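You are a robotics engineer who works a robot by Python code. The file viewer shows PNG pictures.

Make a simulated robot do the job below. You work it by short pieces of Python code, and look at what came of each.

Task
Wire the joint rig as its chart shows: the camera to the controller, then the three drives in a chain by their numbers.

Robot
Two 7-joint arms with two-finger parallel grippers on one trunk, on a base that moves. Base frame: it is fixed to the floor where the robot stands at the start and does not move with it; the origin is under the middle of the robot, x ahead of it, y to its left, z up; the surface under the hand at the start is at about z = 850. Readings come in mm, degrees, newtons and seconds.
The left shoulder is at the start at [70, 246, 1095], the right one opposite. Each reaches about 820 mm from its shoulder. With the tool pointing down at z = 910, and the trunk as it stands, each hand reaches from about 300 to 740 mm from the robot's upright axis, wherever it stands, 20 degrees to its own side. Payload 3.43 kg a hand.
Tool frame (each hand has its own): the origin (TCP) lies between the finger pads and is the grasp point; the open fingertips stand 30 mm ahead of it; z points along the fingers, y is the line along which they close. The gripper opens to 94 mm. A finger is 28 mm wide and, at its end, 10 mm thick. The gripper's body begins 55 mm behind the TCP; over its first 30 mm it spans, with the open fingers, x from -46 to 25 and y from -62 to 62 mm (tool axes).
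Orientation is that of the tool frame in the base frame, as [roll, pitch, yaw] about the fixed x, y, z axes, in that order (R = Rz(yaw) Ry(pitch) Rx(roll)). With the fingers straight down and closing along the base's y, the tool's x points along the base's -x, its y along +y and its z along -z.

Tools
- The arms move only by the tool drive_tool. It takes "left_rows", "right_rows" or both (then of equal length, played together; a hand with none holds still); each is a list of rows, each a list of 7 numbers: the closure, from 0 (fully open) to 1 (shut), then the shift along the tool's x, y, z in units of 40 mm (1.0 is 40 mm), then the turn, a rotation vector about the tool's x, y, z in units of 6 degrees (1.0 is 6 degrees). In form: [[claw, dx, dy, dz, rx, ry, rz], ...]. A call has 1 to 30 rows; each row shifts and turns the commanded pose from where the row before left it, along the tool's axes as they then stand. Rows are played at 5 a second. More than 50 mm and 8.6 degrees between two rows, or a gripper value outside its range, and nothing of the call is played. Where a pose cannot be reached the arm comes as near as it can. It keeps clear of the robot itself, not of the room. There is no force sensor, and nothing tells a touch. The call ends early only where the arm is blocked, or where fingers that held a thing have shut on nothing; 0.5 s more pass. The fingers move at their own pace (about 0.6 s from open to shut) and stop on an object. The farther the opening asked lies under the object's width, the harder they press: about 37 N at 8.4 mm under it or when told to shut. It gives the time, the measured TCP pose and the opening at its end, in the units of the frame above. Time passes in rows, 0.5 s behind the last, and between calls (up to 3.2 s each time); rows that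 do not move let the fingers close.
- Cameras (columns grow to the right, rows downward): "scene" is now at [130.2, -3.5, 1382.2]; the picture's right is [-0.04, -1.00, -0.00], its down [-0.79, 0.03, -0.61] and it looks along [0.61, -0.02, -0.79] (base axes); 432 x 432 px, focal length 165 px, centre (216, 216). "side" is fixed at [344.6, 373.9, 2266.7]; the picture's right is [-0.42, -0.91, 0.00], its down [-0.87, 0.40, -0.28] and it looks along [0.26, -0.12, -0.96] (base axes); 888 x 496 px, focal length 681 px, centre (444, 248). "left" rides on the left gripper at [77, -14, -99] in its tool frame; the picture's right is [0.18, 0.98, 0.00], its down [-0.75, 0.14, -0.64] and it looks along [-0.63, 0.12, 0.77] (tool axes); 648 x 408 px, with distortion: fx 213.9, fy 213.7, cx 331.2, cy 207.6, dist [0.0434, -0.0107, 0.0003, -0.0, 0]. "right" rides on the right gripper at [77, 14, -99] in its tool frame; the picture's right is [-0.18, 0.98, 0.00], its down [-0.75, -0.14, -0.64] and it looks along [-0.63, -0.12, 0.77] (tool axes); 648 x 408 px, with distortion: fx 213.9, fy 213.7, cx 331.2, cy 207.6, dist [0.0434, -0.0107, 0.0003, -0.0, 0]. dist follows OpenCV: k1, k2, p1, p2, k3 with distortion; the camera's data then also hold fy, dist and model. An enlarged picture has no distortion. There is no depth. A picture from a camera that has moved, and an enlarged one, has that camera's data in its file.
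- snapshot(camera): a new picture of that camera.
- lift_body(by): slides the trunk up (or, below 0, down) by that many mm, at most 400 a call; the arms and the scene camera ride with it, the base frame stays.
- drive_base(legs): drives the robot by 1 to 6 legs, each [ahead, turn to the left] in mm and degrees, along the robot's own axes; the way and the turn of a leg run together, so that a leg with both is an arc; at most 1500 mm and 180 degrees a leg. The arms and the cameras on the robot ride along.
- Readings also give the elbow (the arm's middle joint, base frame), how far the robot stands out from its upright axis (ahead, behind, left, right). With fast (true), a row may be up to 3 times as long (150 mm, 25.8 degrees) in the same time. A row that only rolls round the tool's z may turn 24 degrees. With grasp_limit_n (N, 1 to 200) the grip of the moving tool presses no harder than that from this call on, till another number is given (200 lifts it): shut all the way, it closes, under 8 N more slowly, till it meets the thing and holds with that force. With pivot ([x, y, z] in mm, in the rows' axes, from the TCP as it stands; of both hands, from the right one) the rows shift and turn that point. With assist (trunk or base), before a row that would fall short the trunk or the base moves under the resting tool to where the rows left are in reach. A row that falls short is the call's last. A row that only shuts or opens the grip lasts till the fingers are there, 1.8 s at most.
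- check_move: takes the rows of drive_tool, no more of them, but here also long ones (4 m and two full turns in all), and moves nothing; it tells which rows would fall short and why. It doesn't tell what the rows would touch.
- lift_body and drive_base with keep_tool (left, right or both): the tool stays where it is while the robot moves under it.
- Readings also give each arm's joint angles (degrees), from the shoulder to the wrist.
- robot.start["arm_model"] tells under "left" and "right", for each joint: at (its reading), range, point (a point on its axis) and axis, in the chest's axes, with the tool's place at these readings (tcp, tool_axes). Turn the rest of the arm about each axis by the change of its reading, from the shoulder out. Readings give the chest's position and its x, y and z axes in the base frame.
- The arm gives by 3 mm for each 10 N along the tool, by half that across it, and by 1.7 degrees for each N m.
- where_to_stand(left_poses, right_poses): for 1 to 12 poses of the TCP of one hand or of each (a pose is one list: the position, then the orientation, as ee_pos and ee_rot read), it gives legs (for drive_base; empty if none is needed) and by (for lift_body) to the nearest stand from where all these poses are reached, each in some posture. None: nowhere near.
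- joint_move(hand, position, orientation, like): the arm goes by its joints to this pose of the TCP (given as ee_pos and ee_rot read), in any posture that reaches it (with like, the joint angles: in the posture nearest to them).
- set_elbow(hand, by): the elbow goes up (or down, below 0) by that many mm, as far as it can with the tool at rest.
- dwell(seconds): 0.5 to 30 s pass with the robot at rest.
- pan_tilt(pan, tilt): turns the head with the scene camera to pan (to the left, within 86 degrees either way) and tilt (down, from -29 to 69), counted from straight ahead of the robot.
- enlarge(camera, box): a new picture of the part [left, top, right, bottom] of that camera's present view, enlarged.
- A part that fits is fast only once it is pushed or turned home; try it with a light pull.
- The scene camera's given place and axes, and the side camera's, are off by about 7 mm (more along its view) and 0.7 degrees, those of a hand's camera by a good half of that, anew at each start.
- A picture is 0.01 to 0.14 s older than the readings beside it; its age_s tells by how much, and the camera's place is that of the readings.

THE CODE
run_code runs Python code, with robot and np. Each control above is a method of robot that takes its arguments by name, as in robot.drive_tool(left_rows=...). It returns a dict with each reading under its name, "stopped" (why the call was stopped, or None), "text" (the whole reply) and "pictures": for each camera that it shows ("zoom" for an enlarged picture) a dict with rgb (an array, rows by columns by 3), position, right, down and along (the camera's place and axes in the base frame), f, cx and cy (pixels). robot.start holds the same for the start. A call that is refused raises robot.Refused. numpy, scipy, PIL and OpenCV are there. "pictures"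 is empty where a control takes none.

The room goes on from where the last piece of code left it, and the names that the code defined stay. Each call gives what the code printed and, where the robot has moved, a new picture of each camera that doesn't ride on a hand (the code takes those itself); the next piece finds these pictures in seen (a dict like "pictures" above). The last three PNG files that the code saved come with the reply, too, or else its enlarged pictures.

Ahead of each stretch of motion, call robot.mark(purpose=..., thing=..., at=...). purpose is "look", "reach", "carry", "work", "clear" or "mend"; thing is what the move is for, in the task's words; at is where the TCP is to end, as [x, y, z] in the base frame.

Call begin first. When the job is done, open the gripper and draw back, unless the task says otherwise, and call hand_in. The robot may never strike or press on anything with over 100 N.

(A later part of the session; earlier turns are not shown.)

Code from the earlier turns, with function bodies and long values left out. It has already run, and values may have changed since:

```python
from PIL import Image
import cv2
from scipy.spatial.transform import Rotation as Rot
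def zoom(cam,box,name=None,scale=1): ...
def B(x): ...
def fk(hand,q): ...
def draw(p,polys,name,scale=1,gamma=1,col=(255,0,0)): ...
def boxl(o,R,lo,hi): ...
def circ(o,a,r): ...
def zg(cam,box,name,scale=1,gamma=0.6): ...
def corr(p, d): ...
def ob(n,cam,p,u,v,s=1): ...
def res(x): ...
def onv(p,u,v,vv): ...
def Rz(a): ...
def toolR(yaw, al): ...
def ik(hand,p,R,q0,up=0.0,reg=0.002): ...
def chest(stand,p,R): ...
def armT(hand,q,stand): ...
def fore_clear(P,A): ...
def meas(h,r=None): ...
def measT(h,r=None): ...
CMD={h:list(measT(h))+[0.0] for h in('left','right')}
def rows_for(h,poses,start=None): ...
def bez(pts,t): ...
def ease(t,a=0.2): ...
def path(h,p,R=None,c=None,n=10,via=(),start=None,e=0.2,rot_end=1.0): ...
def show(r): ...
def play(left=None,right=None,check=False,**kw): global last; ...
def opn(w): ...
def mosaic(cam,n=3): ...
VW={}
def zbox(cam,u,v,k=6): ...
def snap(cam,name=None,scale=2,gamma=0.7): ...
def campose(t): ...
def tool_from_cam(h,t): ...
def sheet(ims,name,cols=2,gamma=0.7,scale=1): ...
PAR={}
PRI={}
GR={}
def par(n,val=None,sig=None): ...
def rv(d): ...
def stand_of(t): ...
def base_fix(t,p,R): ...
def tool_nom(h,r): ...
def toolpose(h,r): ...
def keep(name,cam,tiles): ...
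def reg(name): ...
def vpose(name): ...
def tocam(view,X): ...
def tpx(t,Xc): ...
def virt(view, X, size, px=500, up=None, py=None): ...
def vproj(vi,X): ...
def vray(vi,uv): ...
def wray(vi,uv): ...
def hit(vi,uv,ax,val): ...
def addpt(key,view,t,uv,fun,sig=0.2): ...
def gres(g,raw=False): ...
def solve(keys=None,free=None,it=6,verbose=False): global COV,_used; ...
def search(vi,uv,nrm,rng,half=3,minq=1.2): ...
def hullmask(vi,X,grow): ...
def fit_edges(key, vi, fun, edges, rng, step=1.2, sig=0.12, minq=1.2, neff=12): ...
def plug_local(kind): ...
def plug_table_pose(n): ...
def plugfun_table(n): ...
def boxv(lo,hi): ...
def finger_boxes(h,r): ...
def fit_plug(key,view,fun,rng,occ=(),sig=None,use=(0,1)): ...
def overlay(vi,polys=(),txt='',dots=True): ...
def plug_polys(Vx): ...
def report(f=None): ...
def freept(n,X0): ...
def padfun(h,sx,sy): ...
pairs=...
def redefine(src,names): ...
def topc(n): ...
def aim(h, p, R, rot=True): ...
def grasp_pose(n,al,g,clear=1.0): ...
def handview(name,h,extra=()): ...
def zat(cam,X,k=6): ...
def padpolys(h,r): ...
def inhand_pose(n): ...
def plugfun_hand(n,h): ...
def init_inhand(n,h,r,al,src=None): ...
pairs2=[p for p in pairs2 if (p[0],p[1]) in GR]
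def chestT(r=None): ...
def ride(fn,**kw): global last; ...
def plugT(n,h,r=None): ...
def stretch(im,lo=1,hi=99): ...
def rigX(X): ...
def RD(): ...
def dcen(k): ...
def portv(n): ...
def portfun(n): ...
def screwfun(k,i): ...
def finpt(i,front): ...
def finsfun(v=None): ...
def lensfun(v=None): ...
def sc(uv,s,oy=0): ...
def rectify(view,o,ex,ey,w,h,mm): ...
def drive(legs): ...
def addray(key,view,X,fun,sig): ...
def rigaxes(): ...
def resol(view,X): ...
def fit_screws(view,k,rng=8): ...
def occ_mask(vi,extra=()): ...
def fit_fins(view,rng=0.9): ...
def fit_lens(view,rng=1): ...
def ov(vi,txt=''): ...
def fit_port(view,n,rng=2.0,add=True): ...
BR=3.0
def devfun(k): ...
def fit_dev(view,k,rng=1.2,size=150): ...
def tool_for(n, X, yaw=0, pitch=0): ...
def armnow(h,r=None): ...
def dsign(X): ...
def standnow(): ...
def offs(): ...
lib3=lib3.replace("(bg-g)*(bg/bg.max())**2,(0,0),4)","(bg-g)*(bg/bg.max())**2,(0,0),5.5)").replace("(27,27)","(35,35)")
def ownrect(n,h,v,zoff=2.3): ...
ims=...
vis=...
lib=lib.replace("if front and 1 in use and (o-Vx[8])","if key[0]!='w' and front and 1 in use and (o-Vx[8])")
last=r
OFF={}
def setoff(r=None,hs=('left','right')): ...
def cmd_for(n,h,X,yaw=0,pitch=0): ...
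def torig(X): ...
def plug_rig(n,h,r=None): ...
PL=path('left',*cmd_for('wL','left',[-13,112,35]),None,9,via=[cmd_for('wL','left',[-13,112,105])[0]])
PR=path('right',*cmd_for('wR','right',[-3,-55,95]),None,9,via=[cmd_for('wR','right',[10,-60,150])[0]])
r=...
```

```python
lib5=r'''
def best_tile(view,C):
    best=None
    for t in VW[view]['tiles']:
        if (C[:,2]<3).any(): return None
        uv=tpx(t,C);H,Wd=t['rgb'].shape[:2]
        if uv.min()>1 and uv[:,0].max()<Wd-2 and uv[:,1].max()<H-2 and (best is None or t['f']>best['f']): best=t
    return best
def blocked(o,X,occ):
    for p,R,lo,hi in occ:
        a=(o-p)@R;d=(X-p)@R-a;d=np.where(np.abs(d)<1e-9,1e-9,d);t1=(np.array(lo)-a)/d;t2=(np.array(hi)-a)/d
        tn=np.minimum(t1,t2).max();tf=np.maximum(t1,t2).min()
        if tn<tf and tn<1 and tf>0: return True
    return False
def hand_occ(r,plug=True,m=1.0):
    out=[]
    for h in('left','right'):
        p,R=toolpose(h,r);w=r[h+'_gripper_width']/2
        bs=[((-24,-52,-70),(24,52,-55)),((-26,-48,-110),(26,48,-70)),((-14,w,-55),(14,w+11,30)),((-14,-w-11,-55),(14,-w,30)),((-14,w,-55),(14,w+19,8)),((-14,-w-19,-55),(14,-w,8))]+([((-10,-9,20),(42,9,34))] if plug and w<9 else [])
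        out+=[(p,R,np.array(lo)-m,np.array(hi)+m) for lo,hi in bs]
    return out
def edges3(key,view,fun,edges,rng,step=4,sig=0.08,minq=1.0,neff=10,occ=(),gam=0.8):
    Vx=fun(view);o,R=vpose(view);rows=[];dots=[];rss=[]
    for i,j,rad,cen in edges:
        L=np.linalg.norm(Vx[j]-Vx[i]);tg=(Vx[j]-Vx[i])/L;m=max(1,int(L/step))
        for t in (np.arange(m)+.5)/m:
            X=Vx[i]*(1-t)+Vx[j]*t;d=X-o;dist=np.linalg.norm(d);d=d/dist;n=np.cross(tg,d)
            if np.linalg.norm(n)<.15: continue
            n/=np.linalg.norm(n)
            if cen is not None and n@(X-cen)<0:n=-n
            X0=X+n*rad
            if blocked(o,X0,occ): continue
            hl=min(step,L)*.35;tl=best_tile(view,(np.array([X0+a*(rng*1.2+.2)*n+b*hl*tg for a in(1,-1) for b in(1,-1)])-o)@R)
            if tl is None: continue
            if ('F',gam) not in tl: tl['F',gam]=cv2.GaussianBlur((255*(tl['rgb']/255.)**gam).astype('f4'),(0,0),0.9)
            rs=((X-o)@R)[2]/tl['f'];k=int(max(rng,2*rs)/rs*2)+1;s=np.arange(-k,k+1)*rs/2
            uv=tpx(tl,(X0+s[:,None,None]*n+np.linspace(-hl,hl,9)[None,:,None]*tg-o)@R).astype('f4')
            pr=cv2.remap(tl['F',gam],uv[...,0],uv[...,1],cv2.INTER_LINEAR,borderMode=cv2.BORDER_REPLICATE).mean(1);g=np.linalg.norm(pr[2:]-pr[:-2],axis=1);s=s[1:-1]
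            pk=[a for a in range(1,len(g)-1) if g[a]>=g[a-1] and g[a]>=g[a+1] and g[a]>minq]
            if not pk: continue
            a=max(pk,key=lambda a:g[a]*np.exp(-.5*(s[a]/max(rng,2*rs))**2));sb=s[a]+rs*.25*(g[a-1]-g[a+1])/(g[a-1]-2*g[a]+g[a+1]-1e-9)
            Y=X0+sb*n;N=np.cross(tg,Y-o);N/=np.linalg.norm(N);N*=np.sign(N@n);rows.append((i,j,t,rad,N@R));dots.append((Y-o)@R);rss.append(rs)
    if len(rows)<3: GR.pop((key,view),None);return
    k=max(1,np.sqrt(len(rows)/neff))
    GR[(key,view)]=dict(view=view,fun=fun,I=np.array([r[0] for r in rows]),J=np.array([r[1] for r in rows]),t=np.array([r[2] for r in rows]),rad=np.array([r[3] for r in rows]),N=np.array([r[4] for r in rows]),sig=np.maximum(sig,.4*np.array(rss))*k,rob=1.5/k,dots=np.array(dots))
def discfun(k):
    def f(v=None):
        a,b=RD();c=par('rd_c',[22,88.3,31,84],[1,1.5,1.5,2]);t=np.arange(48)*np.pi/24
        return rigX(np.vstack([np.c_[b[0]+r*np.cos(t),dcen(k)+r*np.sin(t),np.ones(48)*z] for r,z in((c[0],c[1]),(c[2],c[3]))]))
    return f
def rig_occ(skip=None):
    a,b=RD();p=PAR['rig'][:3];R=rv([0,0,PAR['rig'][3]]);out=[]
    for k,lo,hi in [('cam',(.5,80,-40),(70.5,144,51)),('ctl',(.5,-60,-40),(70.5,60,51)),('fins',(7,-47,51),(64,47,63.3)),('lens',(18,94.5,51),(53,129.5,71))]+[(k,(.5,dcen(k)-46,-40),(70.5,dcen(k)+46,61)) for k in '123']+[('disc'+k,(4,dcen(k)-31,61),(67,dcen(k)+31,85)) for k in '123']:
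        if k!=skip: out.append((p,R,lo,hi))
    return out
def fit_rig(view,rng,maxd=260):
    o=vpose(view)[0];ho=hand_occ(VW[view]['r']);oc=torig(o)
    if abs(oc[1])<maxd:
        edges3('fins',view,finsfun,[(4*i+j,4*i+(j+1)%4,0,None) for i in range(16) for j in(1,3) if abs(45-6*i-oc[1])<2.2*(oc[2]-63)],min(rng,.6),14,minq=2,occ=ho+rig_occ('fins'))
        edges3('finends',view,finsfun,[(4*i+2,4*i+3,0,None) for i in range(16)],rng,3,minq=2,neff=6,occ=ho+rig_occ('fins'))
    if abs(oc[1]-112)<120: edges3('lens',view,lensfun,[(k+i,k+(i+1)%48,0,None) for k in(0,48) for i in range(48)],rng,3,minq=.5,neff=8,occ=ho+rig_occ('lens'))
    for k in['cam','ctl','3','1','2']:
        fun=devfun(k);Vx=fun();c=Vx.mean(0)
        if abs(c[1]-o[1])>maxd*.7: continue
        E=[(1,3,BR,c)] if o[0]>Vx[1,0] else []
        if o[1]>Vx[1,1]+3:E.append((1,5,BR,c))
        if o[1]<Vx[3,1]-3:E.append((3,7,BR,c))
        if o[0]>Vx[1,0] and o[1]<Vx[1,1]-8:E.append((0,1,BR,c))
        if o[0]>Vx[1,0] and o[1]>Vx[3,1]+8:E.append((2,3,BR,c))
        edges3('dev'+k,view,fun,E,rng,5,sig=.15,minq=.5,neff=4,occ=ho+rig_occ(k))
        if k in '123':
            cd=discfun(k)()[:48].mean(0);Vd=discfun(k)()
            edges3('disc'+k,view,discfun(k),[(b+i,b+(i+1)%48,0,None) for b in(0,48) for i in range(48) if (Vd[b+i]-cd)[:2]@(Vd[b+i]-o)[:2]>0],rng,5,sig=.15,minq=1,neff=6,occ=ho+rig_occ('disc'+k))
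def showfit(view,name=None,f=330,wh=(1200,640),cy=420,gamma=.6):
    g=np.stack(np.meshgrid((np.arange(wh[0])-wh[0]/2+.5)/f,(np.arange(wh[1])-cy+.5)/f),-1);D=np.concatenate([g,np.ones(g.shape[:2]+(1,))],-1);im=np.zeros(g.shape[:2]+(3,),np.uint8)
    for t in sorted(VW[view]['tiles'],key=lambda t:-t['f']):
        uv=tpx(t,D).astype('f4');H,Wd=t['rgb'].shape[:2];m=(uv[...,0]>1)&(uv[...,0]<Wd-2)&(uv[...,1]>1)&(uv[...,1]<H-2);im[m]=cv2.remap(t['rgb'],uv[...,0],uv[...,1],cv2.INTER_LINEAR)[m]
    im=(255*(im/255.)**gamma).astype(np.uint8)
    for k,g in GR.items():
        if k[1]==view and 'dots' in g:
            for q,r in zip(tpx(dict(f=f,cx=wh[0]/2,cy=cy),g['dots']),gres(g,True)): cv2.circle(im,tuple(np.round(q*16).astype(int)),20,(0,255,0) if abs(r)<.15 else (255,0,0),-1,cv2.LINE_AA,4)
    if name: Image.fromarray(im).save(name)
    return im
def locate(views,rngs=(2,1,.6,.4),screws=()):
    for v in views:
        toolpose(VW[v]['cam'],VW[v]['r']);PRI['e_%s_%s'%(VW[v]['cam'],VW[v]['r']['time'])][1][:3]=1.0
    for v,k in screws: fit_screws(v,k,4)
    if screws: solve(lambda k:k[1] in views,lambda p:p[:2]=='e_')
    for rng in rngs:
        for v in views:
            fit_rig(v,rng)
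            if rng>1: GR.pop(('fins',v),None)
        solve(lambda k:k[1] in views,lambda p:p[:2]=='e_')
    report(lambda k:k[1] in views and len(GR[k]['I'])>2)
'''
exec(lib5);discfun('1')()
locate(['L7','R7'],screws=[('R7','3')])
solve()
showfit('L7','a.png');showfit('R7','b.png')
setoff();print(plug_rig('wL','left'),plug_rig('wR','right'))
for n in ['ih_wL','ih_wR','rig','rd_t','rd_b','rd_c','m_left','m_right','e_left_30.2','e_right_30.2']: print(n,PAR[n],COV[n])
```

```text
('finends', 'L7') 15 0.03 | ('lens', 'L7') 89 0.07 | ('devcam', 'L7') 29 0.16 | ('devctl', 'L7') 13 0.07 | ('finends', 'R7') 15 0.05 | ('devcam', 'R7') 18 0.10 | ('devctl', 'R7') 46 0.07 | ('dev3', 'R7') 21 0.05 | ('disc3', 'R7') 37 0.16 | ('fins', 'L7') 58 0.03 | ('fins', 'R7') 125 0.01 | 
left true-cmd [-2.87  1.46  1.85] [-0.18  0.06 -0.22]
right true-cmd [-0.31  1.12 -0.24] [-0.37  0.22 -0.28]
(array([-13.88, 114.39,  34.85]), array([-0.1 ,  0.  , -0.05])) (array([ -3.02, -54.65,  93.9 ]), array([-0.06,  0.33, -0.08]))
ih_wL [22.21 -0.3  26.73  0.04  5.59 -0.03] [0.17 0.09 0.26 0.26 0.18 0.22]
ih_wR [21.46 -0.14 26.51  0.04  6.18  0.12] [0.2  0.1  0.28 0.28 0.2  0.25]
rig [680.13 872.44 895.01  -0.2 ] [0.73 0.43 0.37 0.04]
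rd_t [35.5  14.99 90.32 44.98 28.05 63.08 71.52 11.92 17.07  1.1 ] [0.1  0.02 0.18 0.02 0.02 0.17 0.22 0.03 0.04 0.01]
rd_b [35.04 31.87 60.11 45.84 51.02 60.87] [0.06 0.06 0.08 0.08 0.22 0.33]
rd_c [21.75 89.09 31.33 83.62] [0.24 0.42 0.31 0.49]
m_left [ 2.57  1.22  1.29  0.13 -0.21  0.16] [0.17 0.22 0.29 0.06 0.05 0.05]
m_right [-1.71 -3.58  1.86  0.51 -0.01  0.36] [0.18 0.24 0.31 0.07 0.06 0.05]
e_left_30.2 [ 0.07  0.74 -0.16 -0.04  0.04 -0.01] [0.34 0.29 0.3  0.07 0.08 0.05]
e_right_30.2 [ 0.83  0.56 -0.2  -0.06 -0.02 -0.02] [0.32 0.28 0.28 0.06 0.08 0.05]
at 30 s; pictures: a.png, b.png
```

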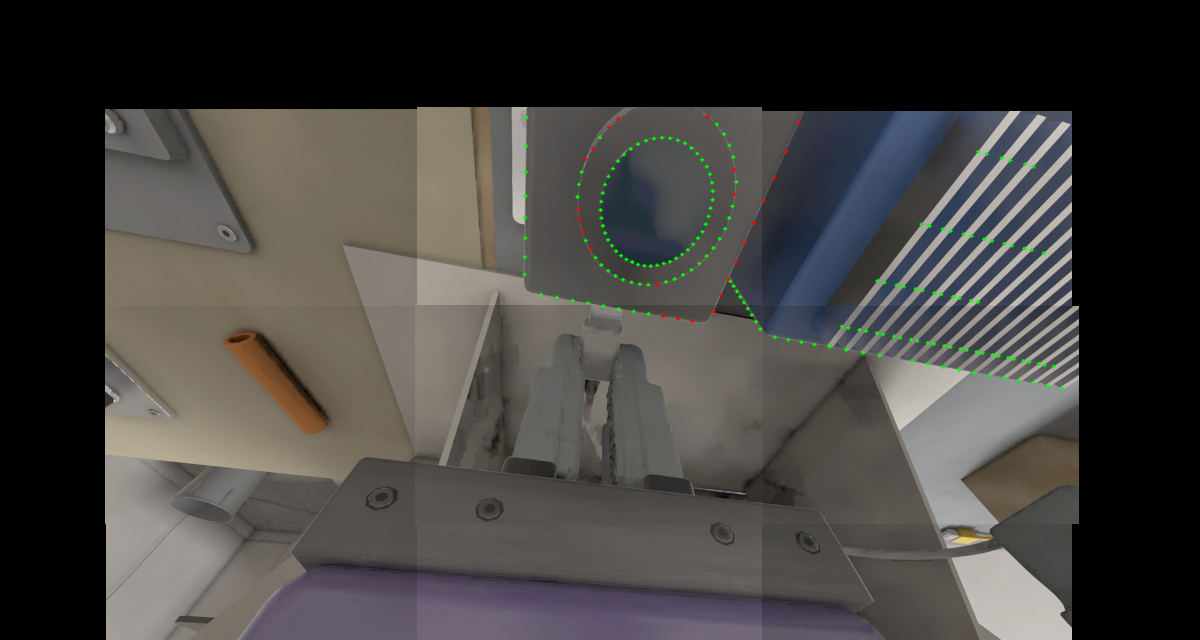

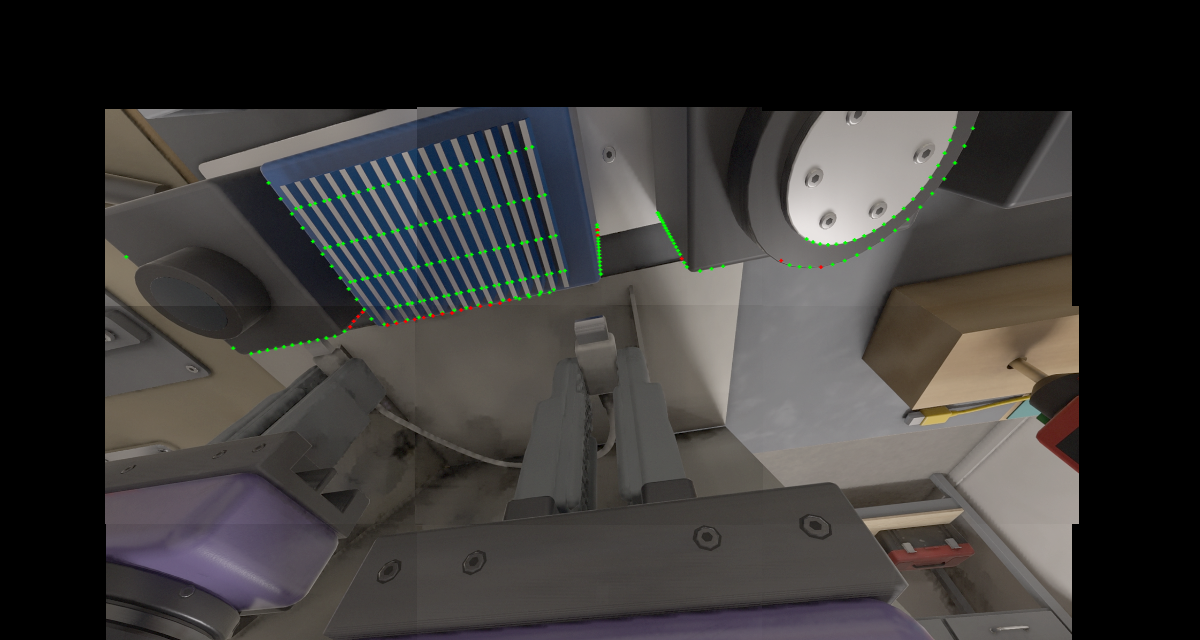

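```python
PL=path('left',*cmd_for('wL','left',[-12.5,112,0]),None,5)
PR=path('right',*cmd_for('wR','right',[-8,-55,70]),None,5)
r=play(PL,PR)
vid=[7]
def toptiles(h): return [zoom(h,[max(0,i*216-6),max(0,j*136-4),min(648,(i+1)*216+6),(j+1)*136+4]) for j in range(2) for i in range(3)]
def look(hs,screws=(),pic=True,rngs=(2,1,.6,.4)):
    vid[0]+=1;vs=[]
    for h in hs:
        v=h[0].upper()+str(vid[0]);keep(v,h,toptiles(h)+[zbox(h,330,158)]);vs.append(v)
    locate(vs,rngs,[(v,k) for v in vs for hh,k in screws if hh==VW[v]['cam']])
    if pic:
        for v,nm in zip(vs,('a.png','b.png')): showfit(v,nm,wh=(1050,480),cy=330)
    return vs
look(['left']);setoff(hs=['left']);print(plug_rig('wL','left'),fore_clear(*armnow('left')))
```

```text
t 31.7 stopped None chest [ 220.79  908.92 1249.7 ] base [440.6, 825.3, -15.3]
  left [649.47 983.09 923.8 ] err [-1.92  0.29  1.88] rot [-0.24 -0.04 -0.24] w 14.5 q [ 119.    8.   33.  104.  -41.  -47. -107.] elb [ 559. 1175. 1368.]
  right [654.33 816.92 993.3 ] err [ 0.57  0.59 -0.62] rot [ 0.08 -0.16 -0.31] w 14.6 q [ 139.  -10.   21.  106.    5.  -44. -142.] elb [ 492.  718. 1450.]
('finends', 'L8') 10 0.03 | ('lens', 'L8') 96 0.09 | ('devcam', 'L8') 29 0.15 | ('devctl', 'L8') 8 0.08 | ('fins', 'L8') 23 0.01 | 
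left true-cmd [-2.12  0.82  1.75] [-0.3   0.08 -0.34]
(array([-11.76, 111.27,  -0.11]), array([-0.12,  0.02, -0.12])) (np.float64(59.100629011257546), np.float64(61.86713291288896), array([-0.24,  0.57,  0.79]))
at 32 s; pictures: scene, side, a.png
```

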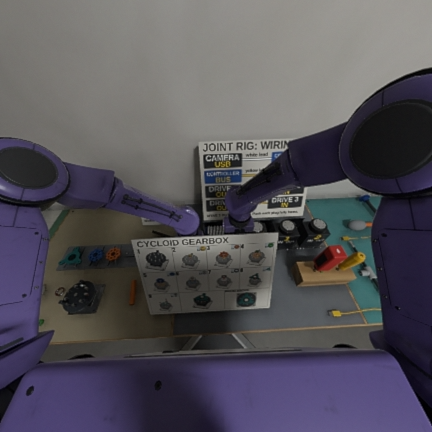

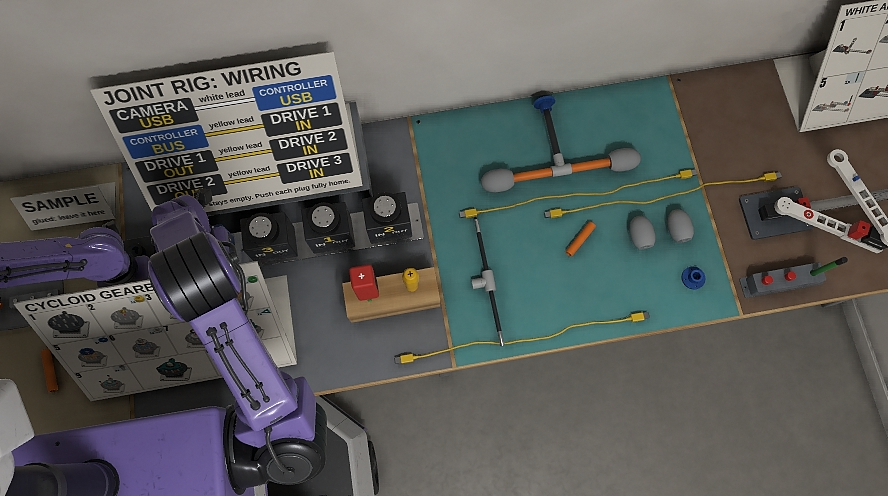

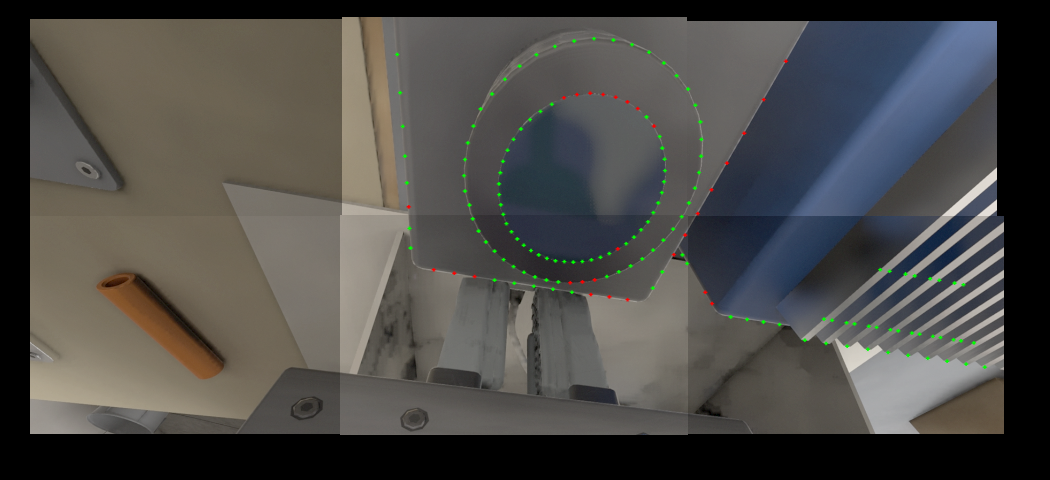

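```python
def pushrows(n,h,pts,c=None):
    return [(*cmd_for(n,h,X),CMD[h][2] if c is None else c) for X in pts]
robot.mark(purpose='work',thing='white plug into CAMERA USB',at=B(tool_for('wL',[0,112,0])[0]).tolist())
r=play(left=pushrows('wL','left',[[-10.3,112,0],[-8.5,112,0],[-6.5,112,0],[-4.5,112,0]]))
look(['left']);print(plug_rig('wL','left'))
```

```text
t 32.8 stopped None chest [ 219.87  908.88 1249.7 ] base [440.6, 825.3, -15.3]
  left [654.   983.54 925.4 ] err [-4.64  0.13  3.38] rot [0.04 0.29 0.  ] w 14.5 q [ 118.    8.   33.  103.  -40.  -48. -107.] elb [ 560. 1173. 1364.]
  right [653.52 817.23 994.4 ] err [-0.24  0.9   0.48] rot [-0.02 -0.26 -0.3 ] w 14.6 q [ 139.  -10.   21.  106.    5.  -44. -142.] elb [ 492.  718. 1450.]
('finends', 'L9') 12 0.04 | ('lens', 'L9') 96 0.09 | ('devcam', 'L9') 22 0.18 | ('devctl', 'L9') 6 0.05 | ('fins', 'L9') 29 0.01 | 
(array([ -6.4 , 111.81,   0.13]), array([0.33, 0.18, 0.37]))
at 33 s; pictures: scene, side, a.png
```

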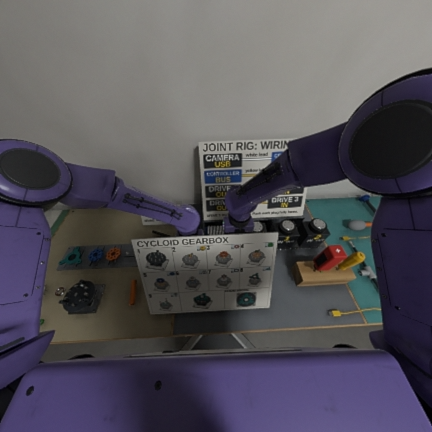

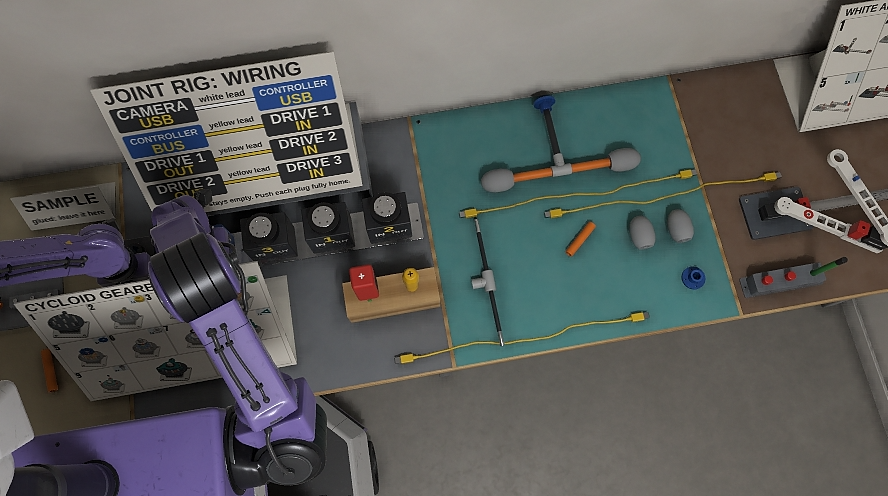

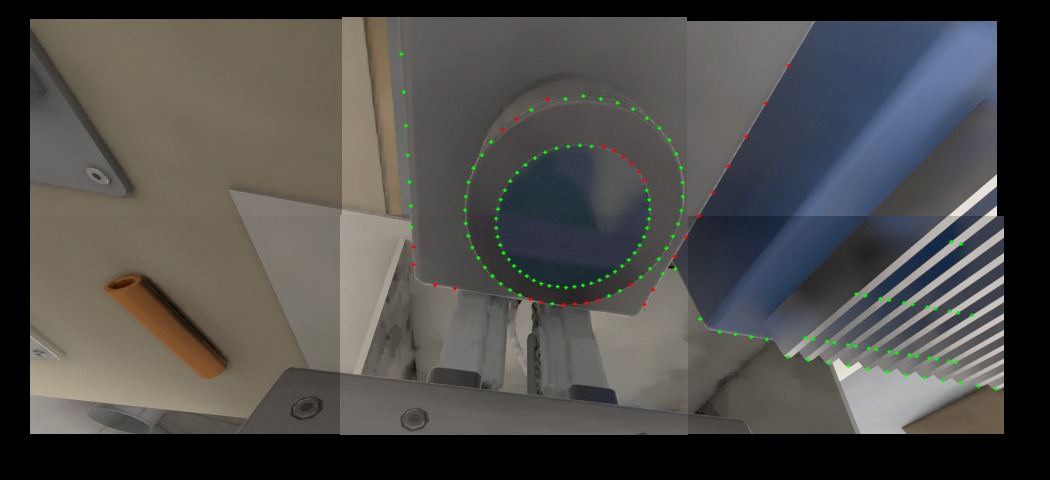

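```python
VW['L9']['tiles'].append(zbox('left',326,200))
def bootrect(n,h,v):
    p,R=plugT(n,h,VW[v]['r']);return rectify(v,p+R@[-28,0,3],-R[:,1],-R[:,0],300,600,1/12)
sheet([stretch(bootrect('wL','left',v)) for v in('L6','L7','L8','L9')],'a.png',4,.8)
keep('R9','right',toptiles('right')+zat('right',[plugT('wL','left')[0]]))
vi=virt('R9',plugT('wL','left')[0]-[15,0,0],80,700,up=[0,0,1]);sheet([overlay(vi,plug_polys(plugfun_hand('wL','left')('R9')))],'b.png',1,.6)
```

```text
at 33 s; pictures: a.png, b.png
```

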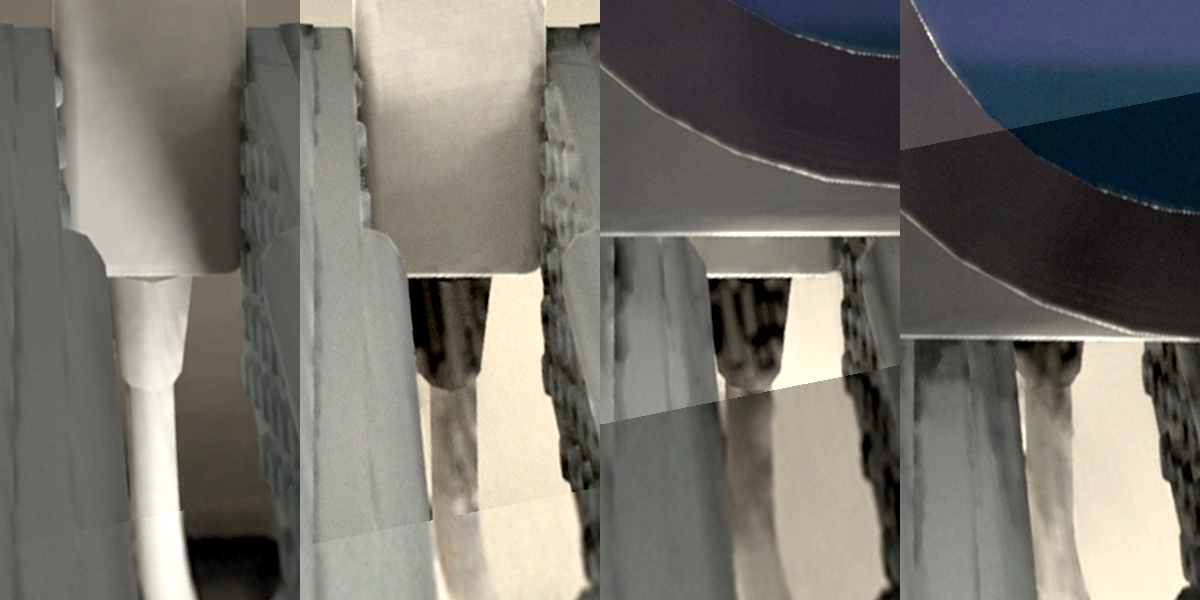

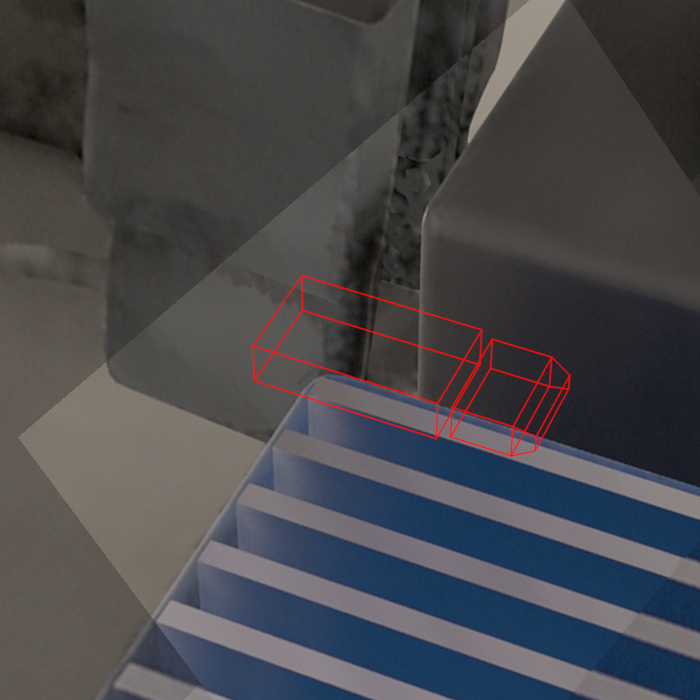

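```python
r=play(left=pushrows('wL','left',[[-2.5,112,0],[-0.5,112,0],[1.5,112,0]]))
vs=look(['left']);print(plug_rig('wL','left'))
VW[vs[0]]['tiles'].append(zbox('left',326,200))
sheet([stretch(bootrect('wL','left',v)) for v in('L6','L9',vs[0])],'b.png',4,.8)
```

```text
t 33.6 stopped None chest [ 217.7  907.7 1249.7] base [440.5, 825.3, -15.3]
  left [657.53 985.49 924.6 ] err [-7.12  2.1   2.58] rot [0.04 0.59 0.  ] w 14.5 q [ 118.    8.   34.  102.  -39.  -49. -108.] elb [ 562. 1173. 1364.]
  right [652.94 817.08 994.8 ] err [-0.82  0.75  0.88] rot [-0.02 -0.26 -0.3 ] w 14.6 q [ 139.  -10.   21.  106.    5.  -44. -142.] elb [ 492.  716. 1447.]
('finends', 'L10') 12 0.04 | ('lens', 'L10') 96 0.10 | ('devcam', 'L10') 23 0.17 | ('devctl', 'L10') 7 0.30 | ('fins', 'L10') 33 0.02 | 
(array([ -4.35, 111.94,   0.25]), array([0.4 , 0.59, 0.29]))
at 34 s; pictures: scene, side, a.png, b.png
```

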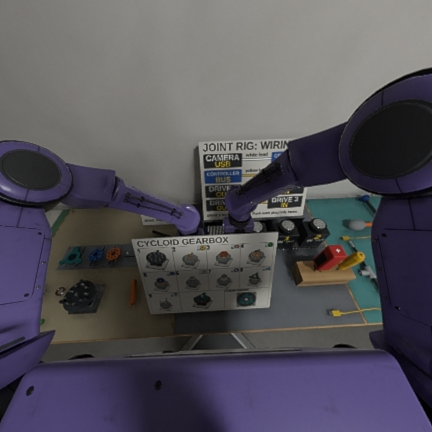

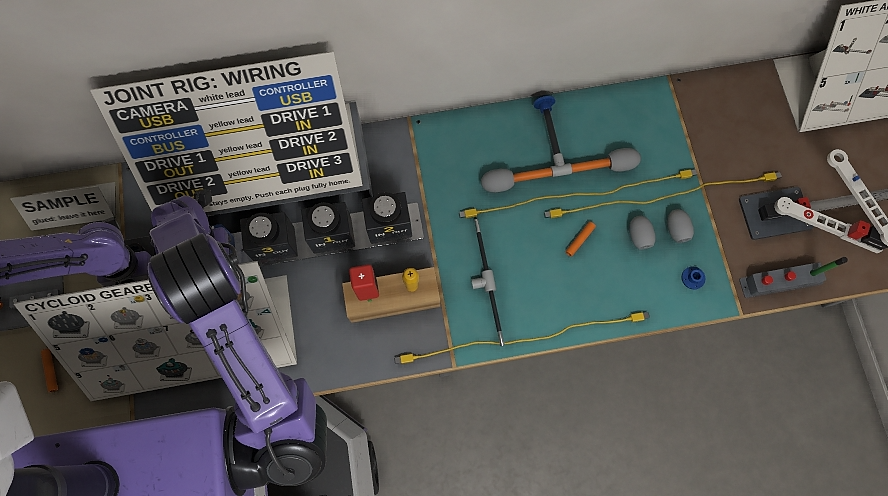

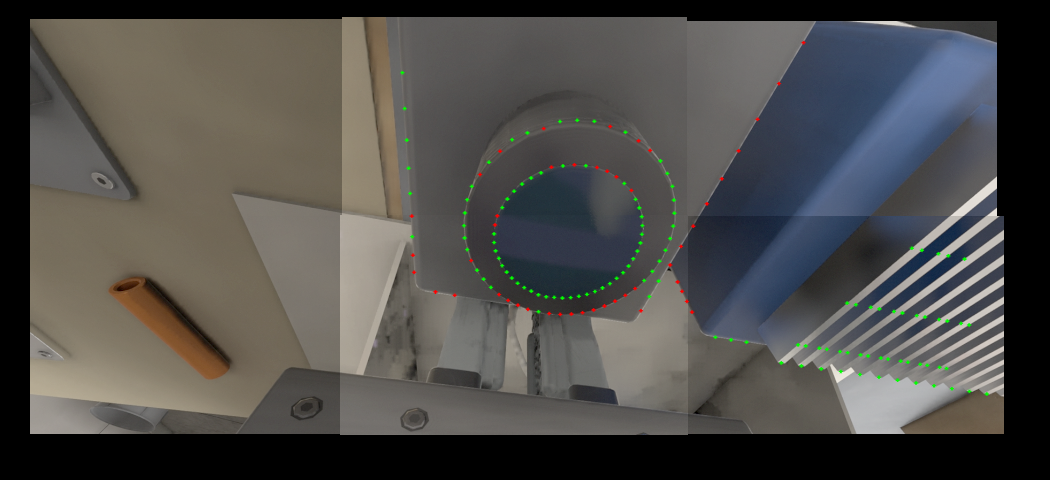

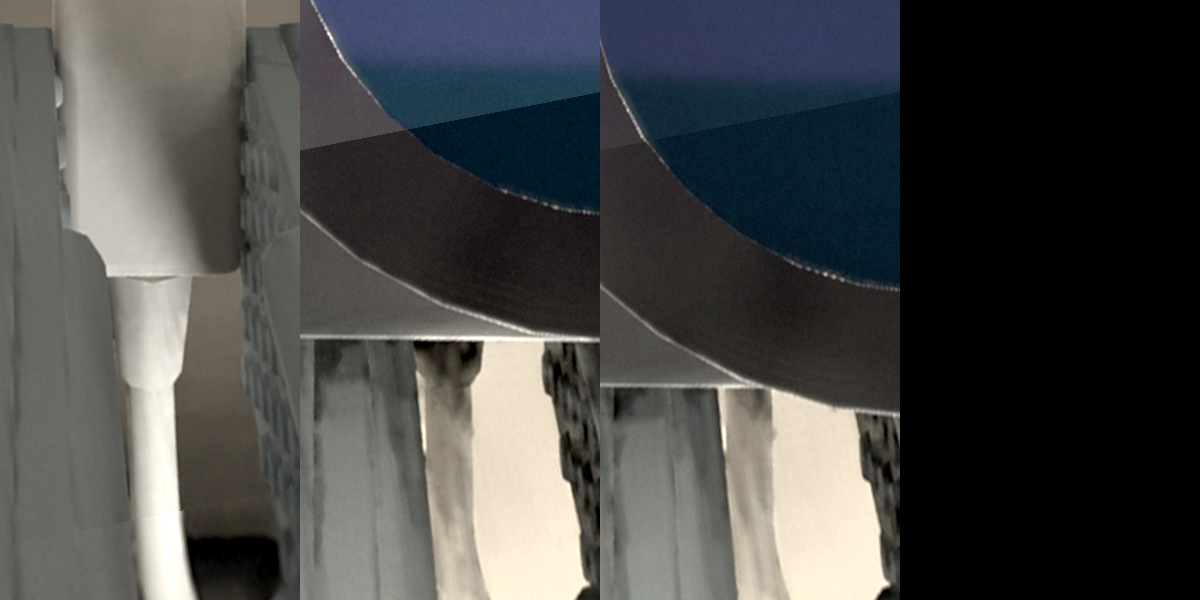

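```python
r=play(left=pushrows('wL','left',[[3.5,112,0],[5.5,112,0]],))
vs=look(['left'],rngs=(2.5,2,1,.6,.4));print(plug_rig('wL','left'),last['chest axes'])
VW[vs[0]]['tiles'].append(zbox('left',326,200))
sheet([stretch(bootrect('wL','left',v)) for v in('L6','L10',vs[0])],'b.png',4,.8)
```

```text
t 34.4 stopped None chest [ 217.99  907.78 1249.7 ] base [440.6, 825.3, -15.3]
  left [661.06 983.82 925.1 ] err [-7.59  0.44  3.08] rot [ 0.14  0.69 -0.01] w 14.5 q [ 117.    8.   34.  100.  -39.  -50. -108.] elb [ 563. 1172. 1363.]
  right [653.14 817.13 994.7 ] err [-0.62  0.8   0.78] rot [-0.02 -0.26 -0.3 ] w 14.6 q [ 139.  -10.   21.  106.    5.  -44. -142.] elb [ 491.  714. 1448.]
('finends', 'L11') 14 0.04 | ('lens', 'L11') 94 0.13 | ('devcam', 'L11') 24 0.17 | ('devctl', 'L11') 6 0.17 | ('fins', 'L11') 38 0.01 | 
(array([  0.63, 111.83,   0.24]), array([0.45, 0.7 , 0.29])) [[0.9633, -0.2684, 0.0013], [0.2684, 0.9633, -0.0003], [-0.0011, 0.0006, 1.0]]
at 34 s; pictures: scene, side, a.png, b.png
```

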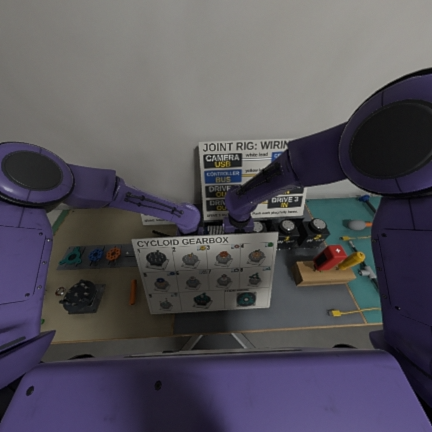

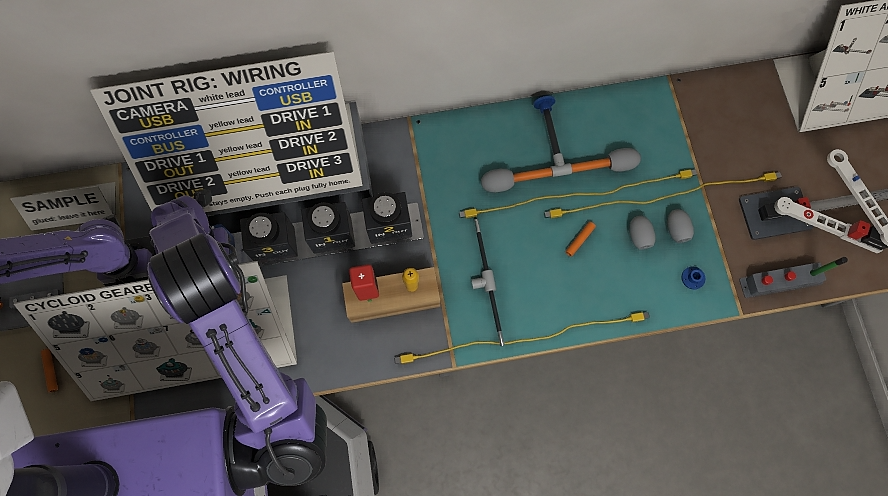

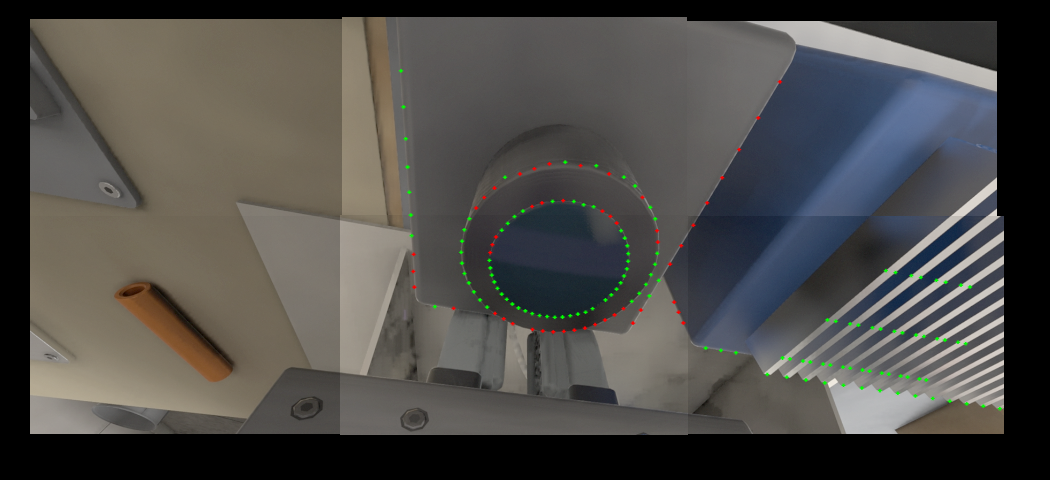

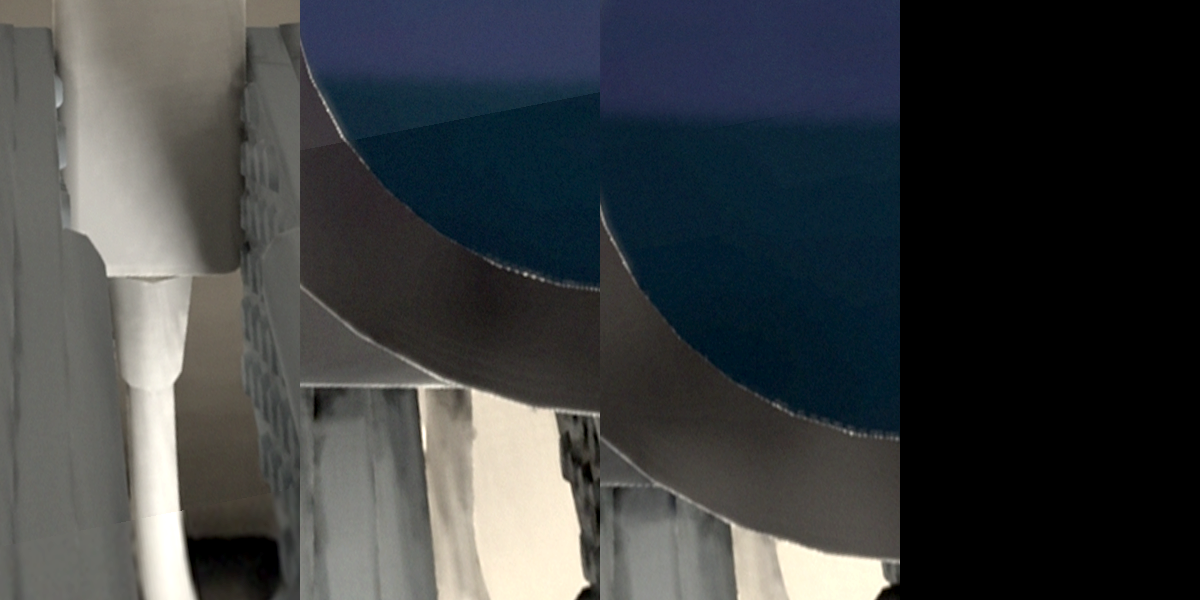

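```python
r=play(left=pushrows('wL','left',[[1.5,112,0],[-1.5,112,0]],))
vs=look(['left']);print(plug_rig('wL','left'))
```

```text
t 35.3 stopped None chest [ 221.61  909.33 1249.7 ] base [440.8, 825.2, -15.3]
  left [660.62 983.91 924.8 ] err [-1.02  0.51  2.78] rot [-0.06 -0.11  0.01] w 14.5 q [ 118.    8.   33.  102.  -40.  -48. -108.] elb [ 563. 1172. 1366.]
  right [653.91 817.74 993.1 ] err [ 0.15  1.41 -0.82] rot [ 0.08 -0.16 -0.31] w 14.6 q [ 139.  -10.   21.  106.    5.  -44. -142.] elb [ 491.  714. 1448.]
('finends', 'L12') 13 0.04 | ('lens', 'L12') 96 0.11 | ('devcam', 'L12') 23 0.17 | ('devctl', 'L12') 6 0.19 | ('fins', 'L12') 39 0.01 | 
(array([  0.62, 111.85,   0.22]), array([ 0.3 , -0.07,  0.29]))
at 35 s; pictures: scene, side, a.png
```

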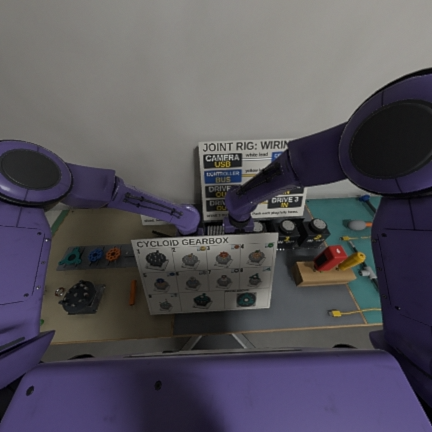

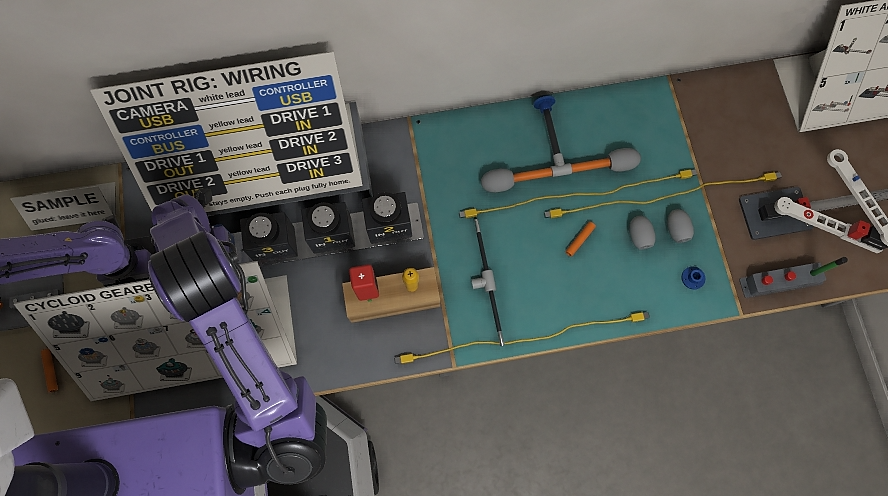

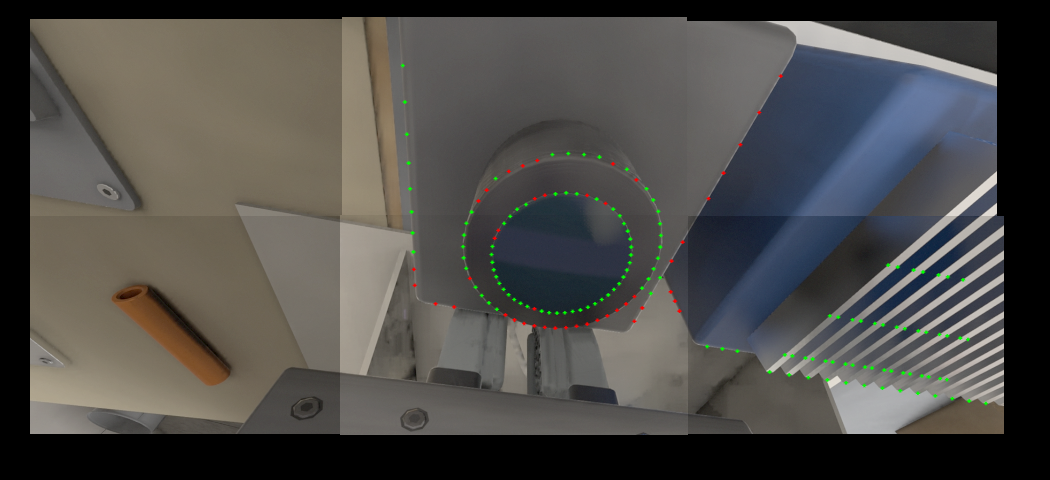

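```python
def hold(h,n,c=None): return [(CMD[h][0],CMD[h][1],CMD[h][2] if c is None else c)]*n
s0=(CMD['left'][0],CMD['left'][1],opn(28))
PL=[s0]*2+path('left',*cmd_for('wL','left',[25,190,300]),opn(28),14,via=[cmd_for('wL','left',[-2,112,60])[0],cmd_for('wL','left',[0,170,110])[0]],start=s0)
PR=hold('right',6)+path('right',*cmd_for('wR','right',[-13.5,30,0]),None,10,via=[cmd_for('wR','right',[-14,20,55])[0]])
def prow(n,h,x): return torig(x[0]+OFF[h][0]+x[1]@inhand_pose(n)[0])
for a_,b_ in zip(PL,PR): print(prow('wL','left',a_).round(),prow('wR','right',b_).round())
r=play(PL,PR,check=True)
```

```text
[ -1. 112.   0.] [ -8. -55.  70.]
[ -1. 112.   0.] [ -8. -55.  70.]
[ -1. 112.   5.] [ -8. -55.  70.]
[ -2. 114.  20.] [ -8. -55.  70.]
[ -1. 121.  44.] [ -8. -55.  70.]
[  0. 131.  70.] [ -8. -55.  70.]
[  2. 141.  96.] [ -8. -51.  69.]
[  4. 151. 122.] [ -9. -40.  67.]
[  7. 160. 148.] [-10. -26.  62.]
[ 10. 168. 175.] [-11. -13.  56.]
[ 13. 174. 202.] [-12.  -0.  49.]
[ 16. 180. 229.] [-13.  11.  39.]
[ 19. 185. 256.] [-13.  20.  27.]
[ 22. 188. 280.] [-13.  26.  14.]
[ 24. 190. 295.] [-13.  30.   4.]
[ 25. 190. 300.] [-13.  30.   0.]
left_rows 16 max mm 27.93083167874521 max deg 0.0
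right_rows 16 max mm 14.731688270785 max deg 6.212020862233433e-18
every row is in reach
at 35 s; pictures: scene, side
```

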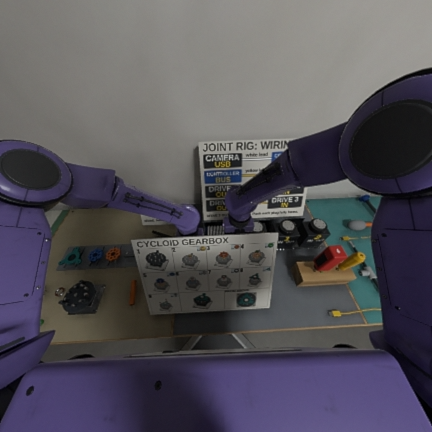

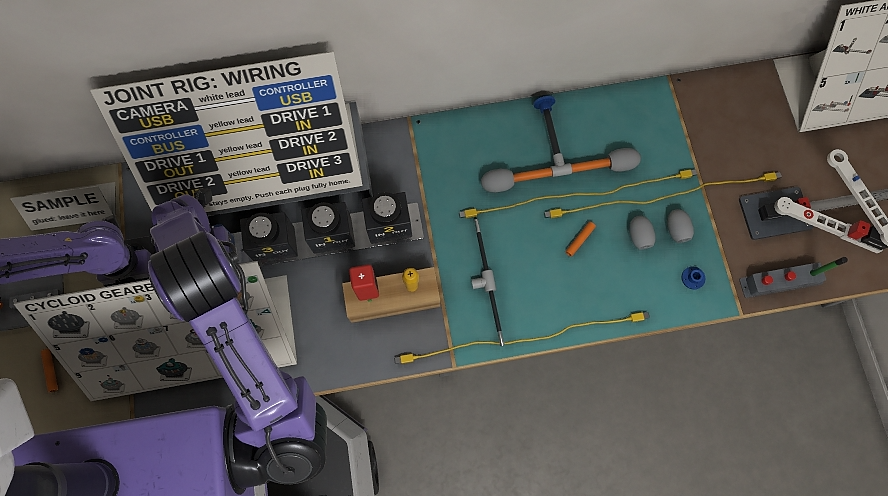

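```python
robot.mark(purpose='clear',thing='white plug in CAMERA USB',at=B(PL[-1][0]).tolist())
r=play(left=PL[:1])
robot.mark(purpose='carry',thing='white lead, plug for CONTROLLER USB',at=B(PR[-1][0]).tolist())
r=play(PL[2:],PR[2:])
vs=look(['right']);setoff(hs=['right']);print(plug_rig('wR','right'),fore_clear(*armnow('right')))
keep('L13','left',toptiles('left')+zat('left',[rigX([-30,100,0])]))
sheet([virt('L13',rigX([-50,80,0]),300,900,up=[1,0,0],py=600)['rgb']],'b.png',1,.6)
sheet([stretch(bootrect('wR','right',v)) for v in('R6','R7',vs[0])],'c.png',4,.8)
```

```text
t 35.9 stopped None chest [ 219.95  907.36 1249.  ] base [440.6, 825.3, -15.3]
  left [659.16 984.36 923.3 ] err [-2.48  0.96  1.28] rot [-0.06  0.09  0.11] w 27.8 q [ 118.    8.   34.  102.  -40.  -48. -108.] elb [ 563. 1172. 1366.]
  right [653.35 817.91 993.3 ] err [-0.41  1.57 -0.62] rot [ 0.08 -0.16 -0.31] w 14.6 q [ 139.  -10.   21.  106.    5.  -44. -142.] elb [ 491.  714. 1448.]
t 39.1 stopped None chest [ 219.48  908.37 1248.  ] base [440.6, 825.3, -15.3]
  left [ 685.46 1061.6  1222.6 ] err [-2.95  0.3   0.58] rot [ 0.04 -0.01  0.1 ] w 27.8 q [ 152.   26.   38.   99.   -6.  -96. -111.] elb [ 444. 1263. 1474.]
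  right [648.35 902.34 923.3 ] err [-0.21  0.99 -0.62] rot [ 0.08 -0.16 -0.31] w 14.6 q [ 122.  -13.   30.   94.  -15.  -44. -119.] elb [ 535.  737. 1376.]
('finends', 'R13') 16 0.01 | ('lens', 'R13') 35 0.10 | ('devcam', 'R13') 13 0.15 | ('devctl', 'R13') 11 0.02 | ('fins', 'R13') 75 0.05 | 
right true-cmd [-0.11  0.82  0.77] [ 0.14  0.11 -0.47]
(array([-13.25,  29.89,   1.05]), array([ 0.51, -0.11, -0.19])) (np.float64(58.40928380494611), np.float64(62.51573243531863), array([-0.32, -0.47,  0.82]))
at 39 s; pictures: scene, side, a.png, b.png, c.png
```

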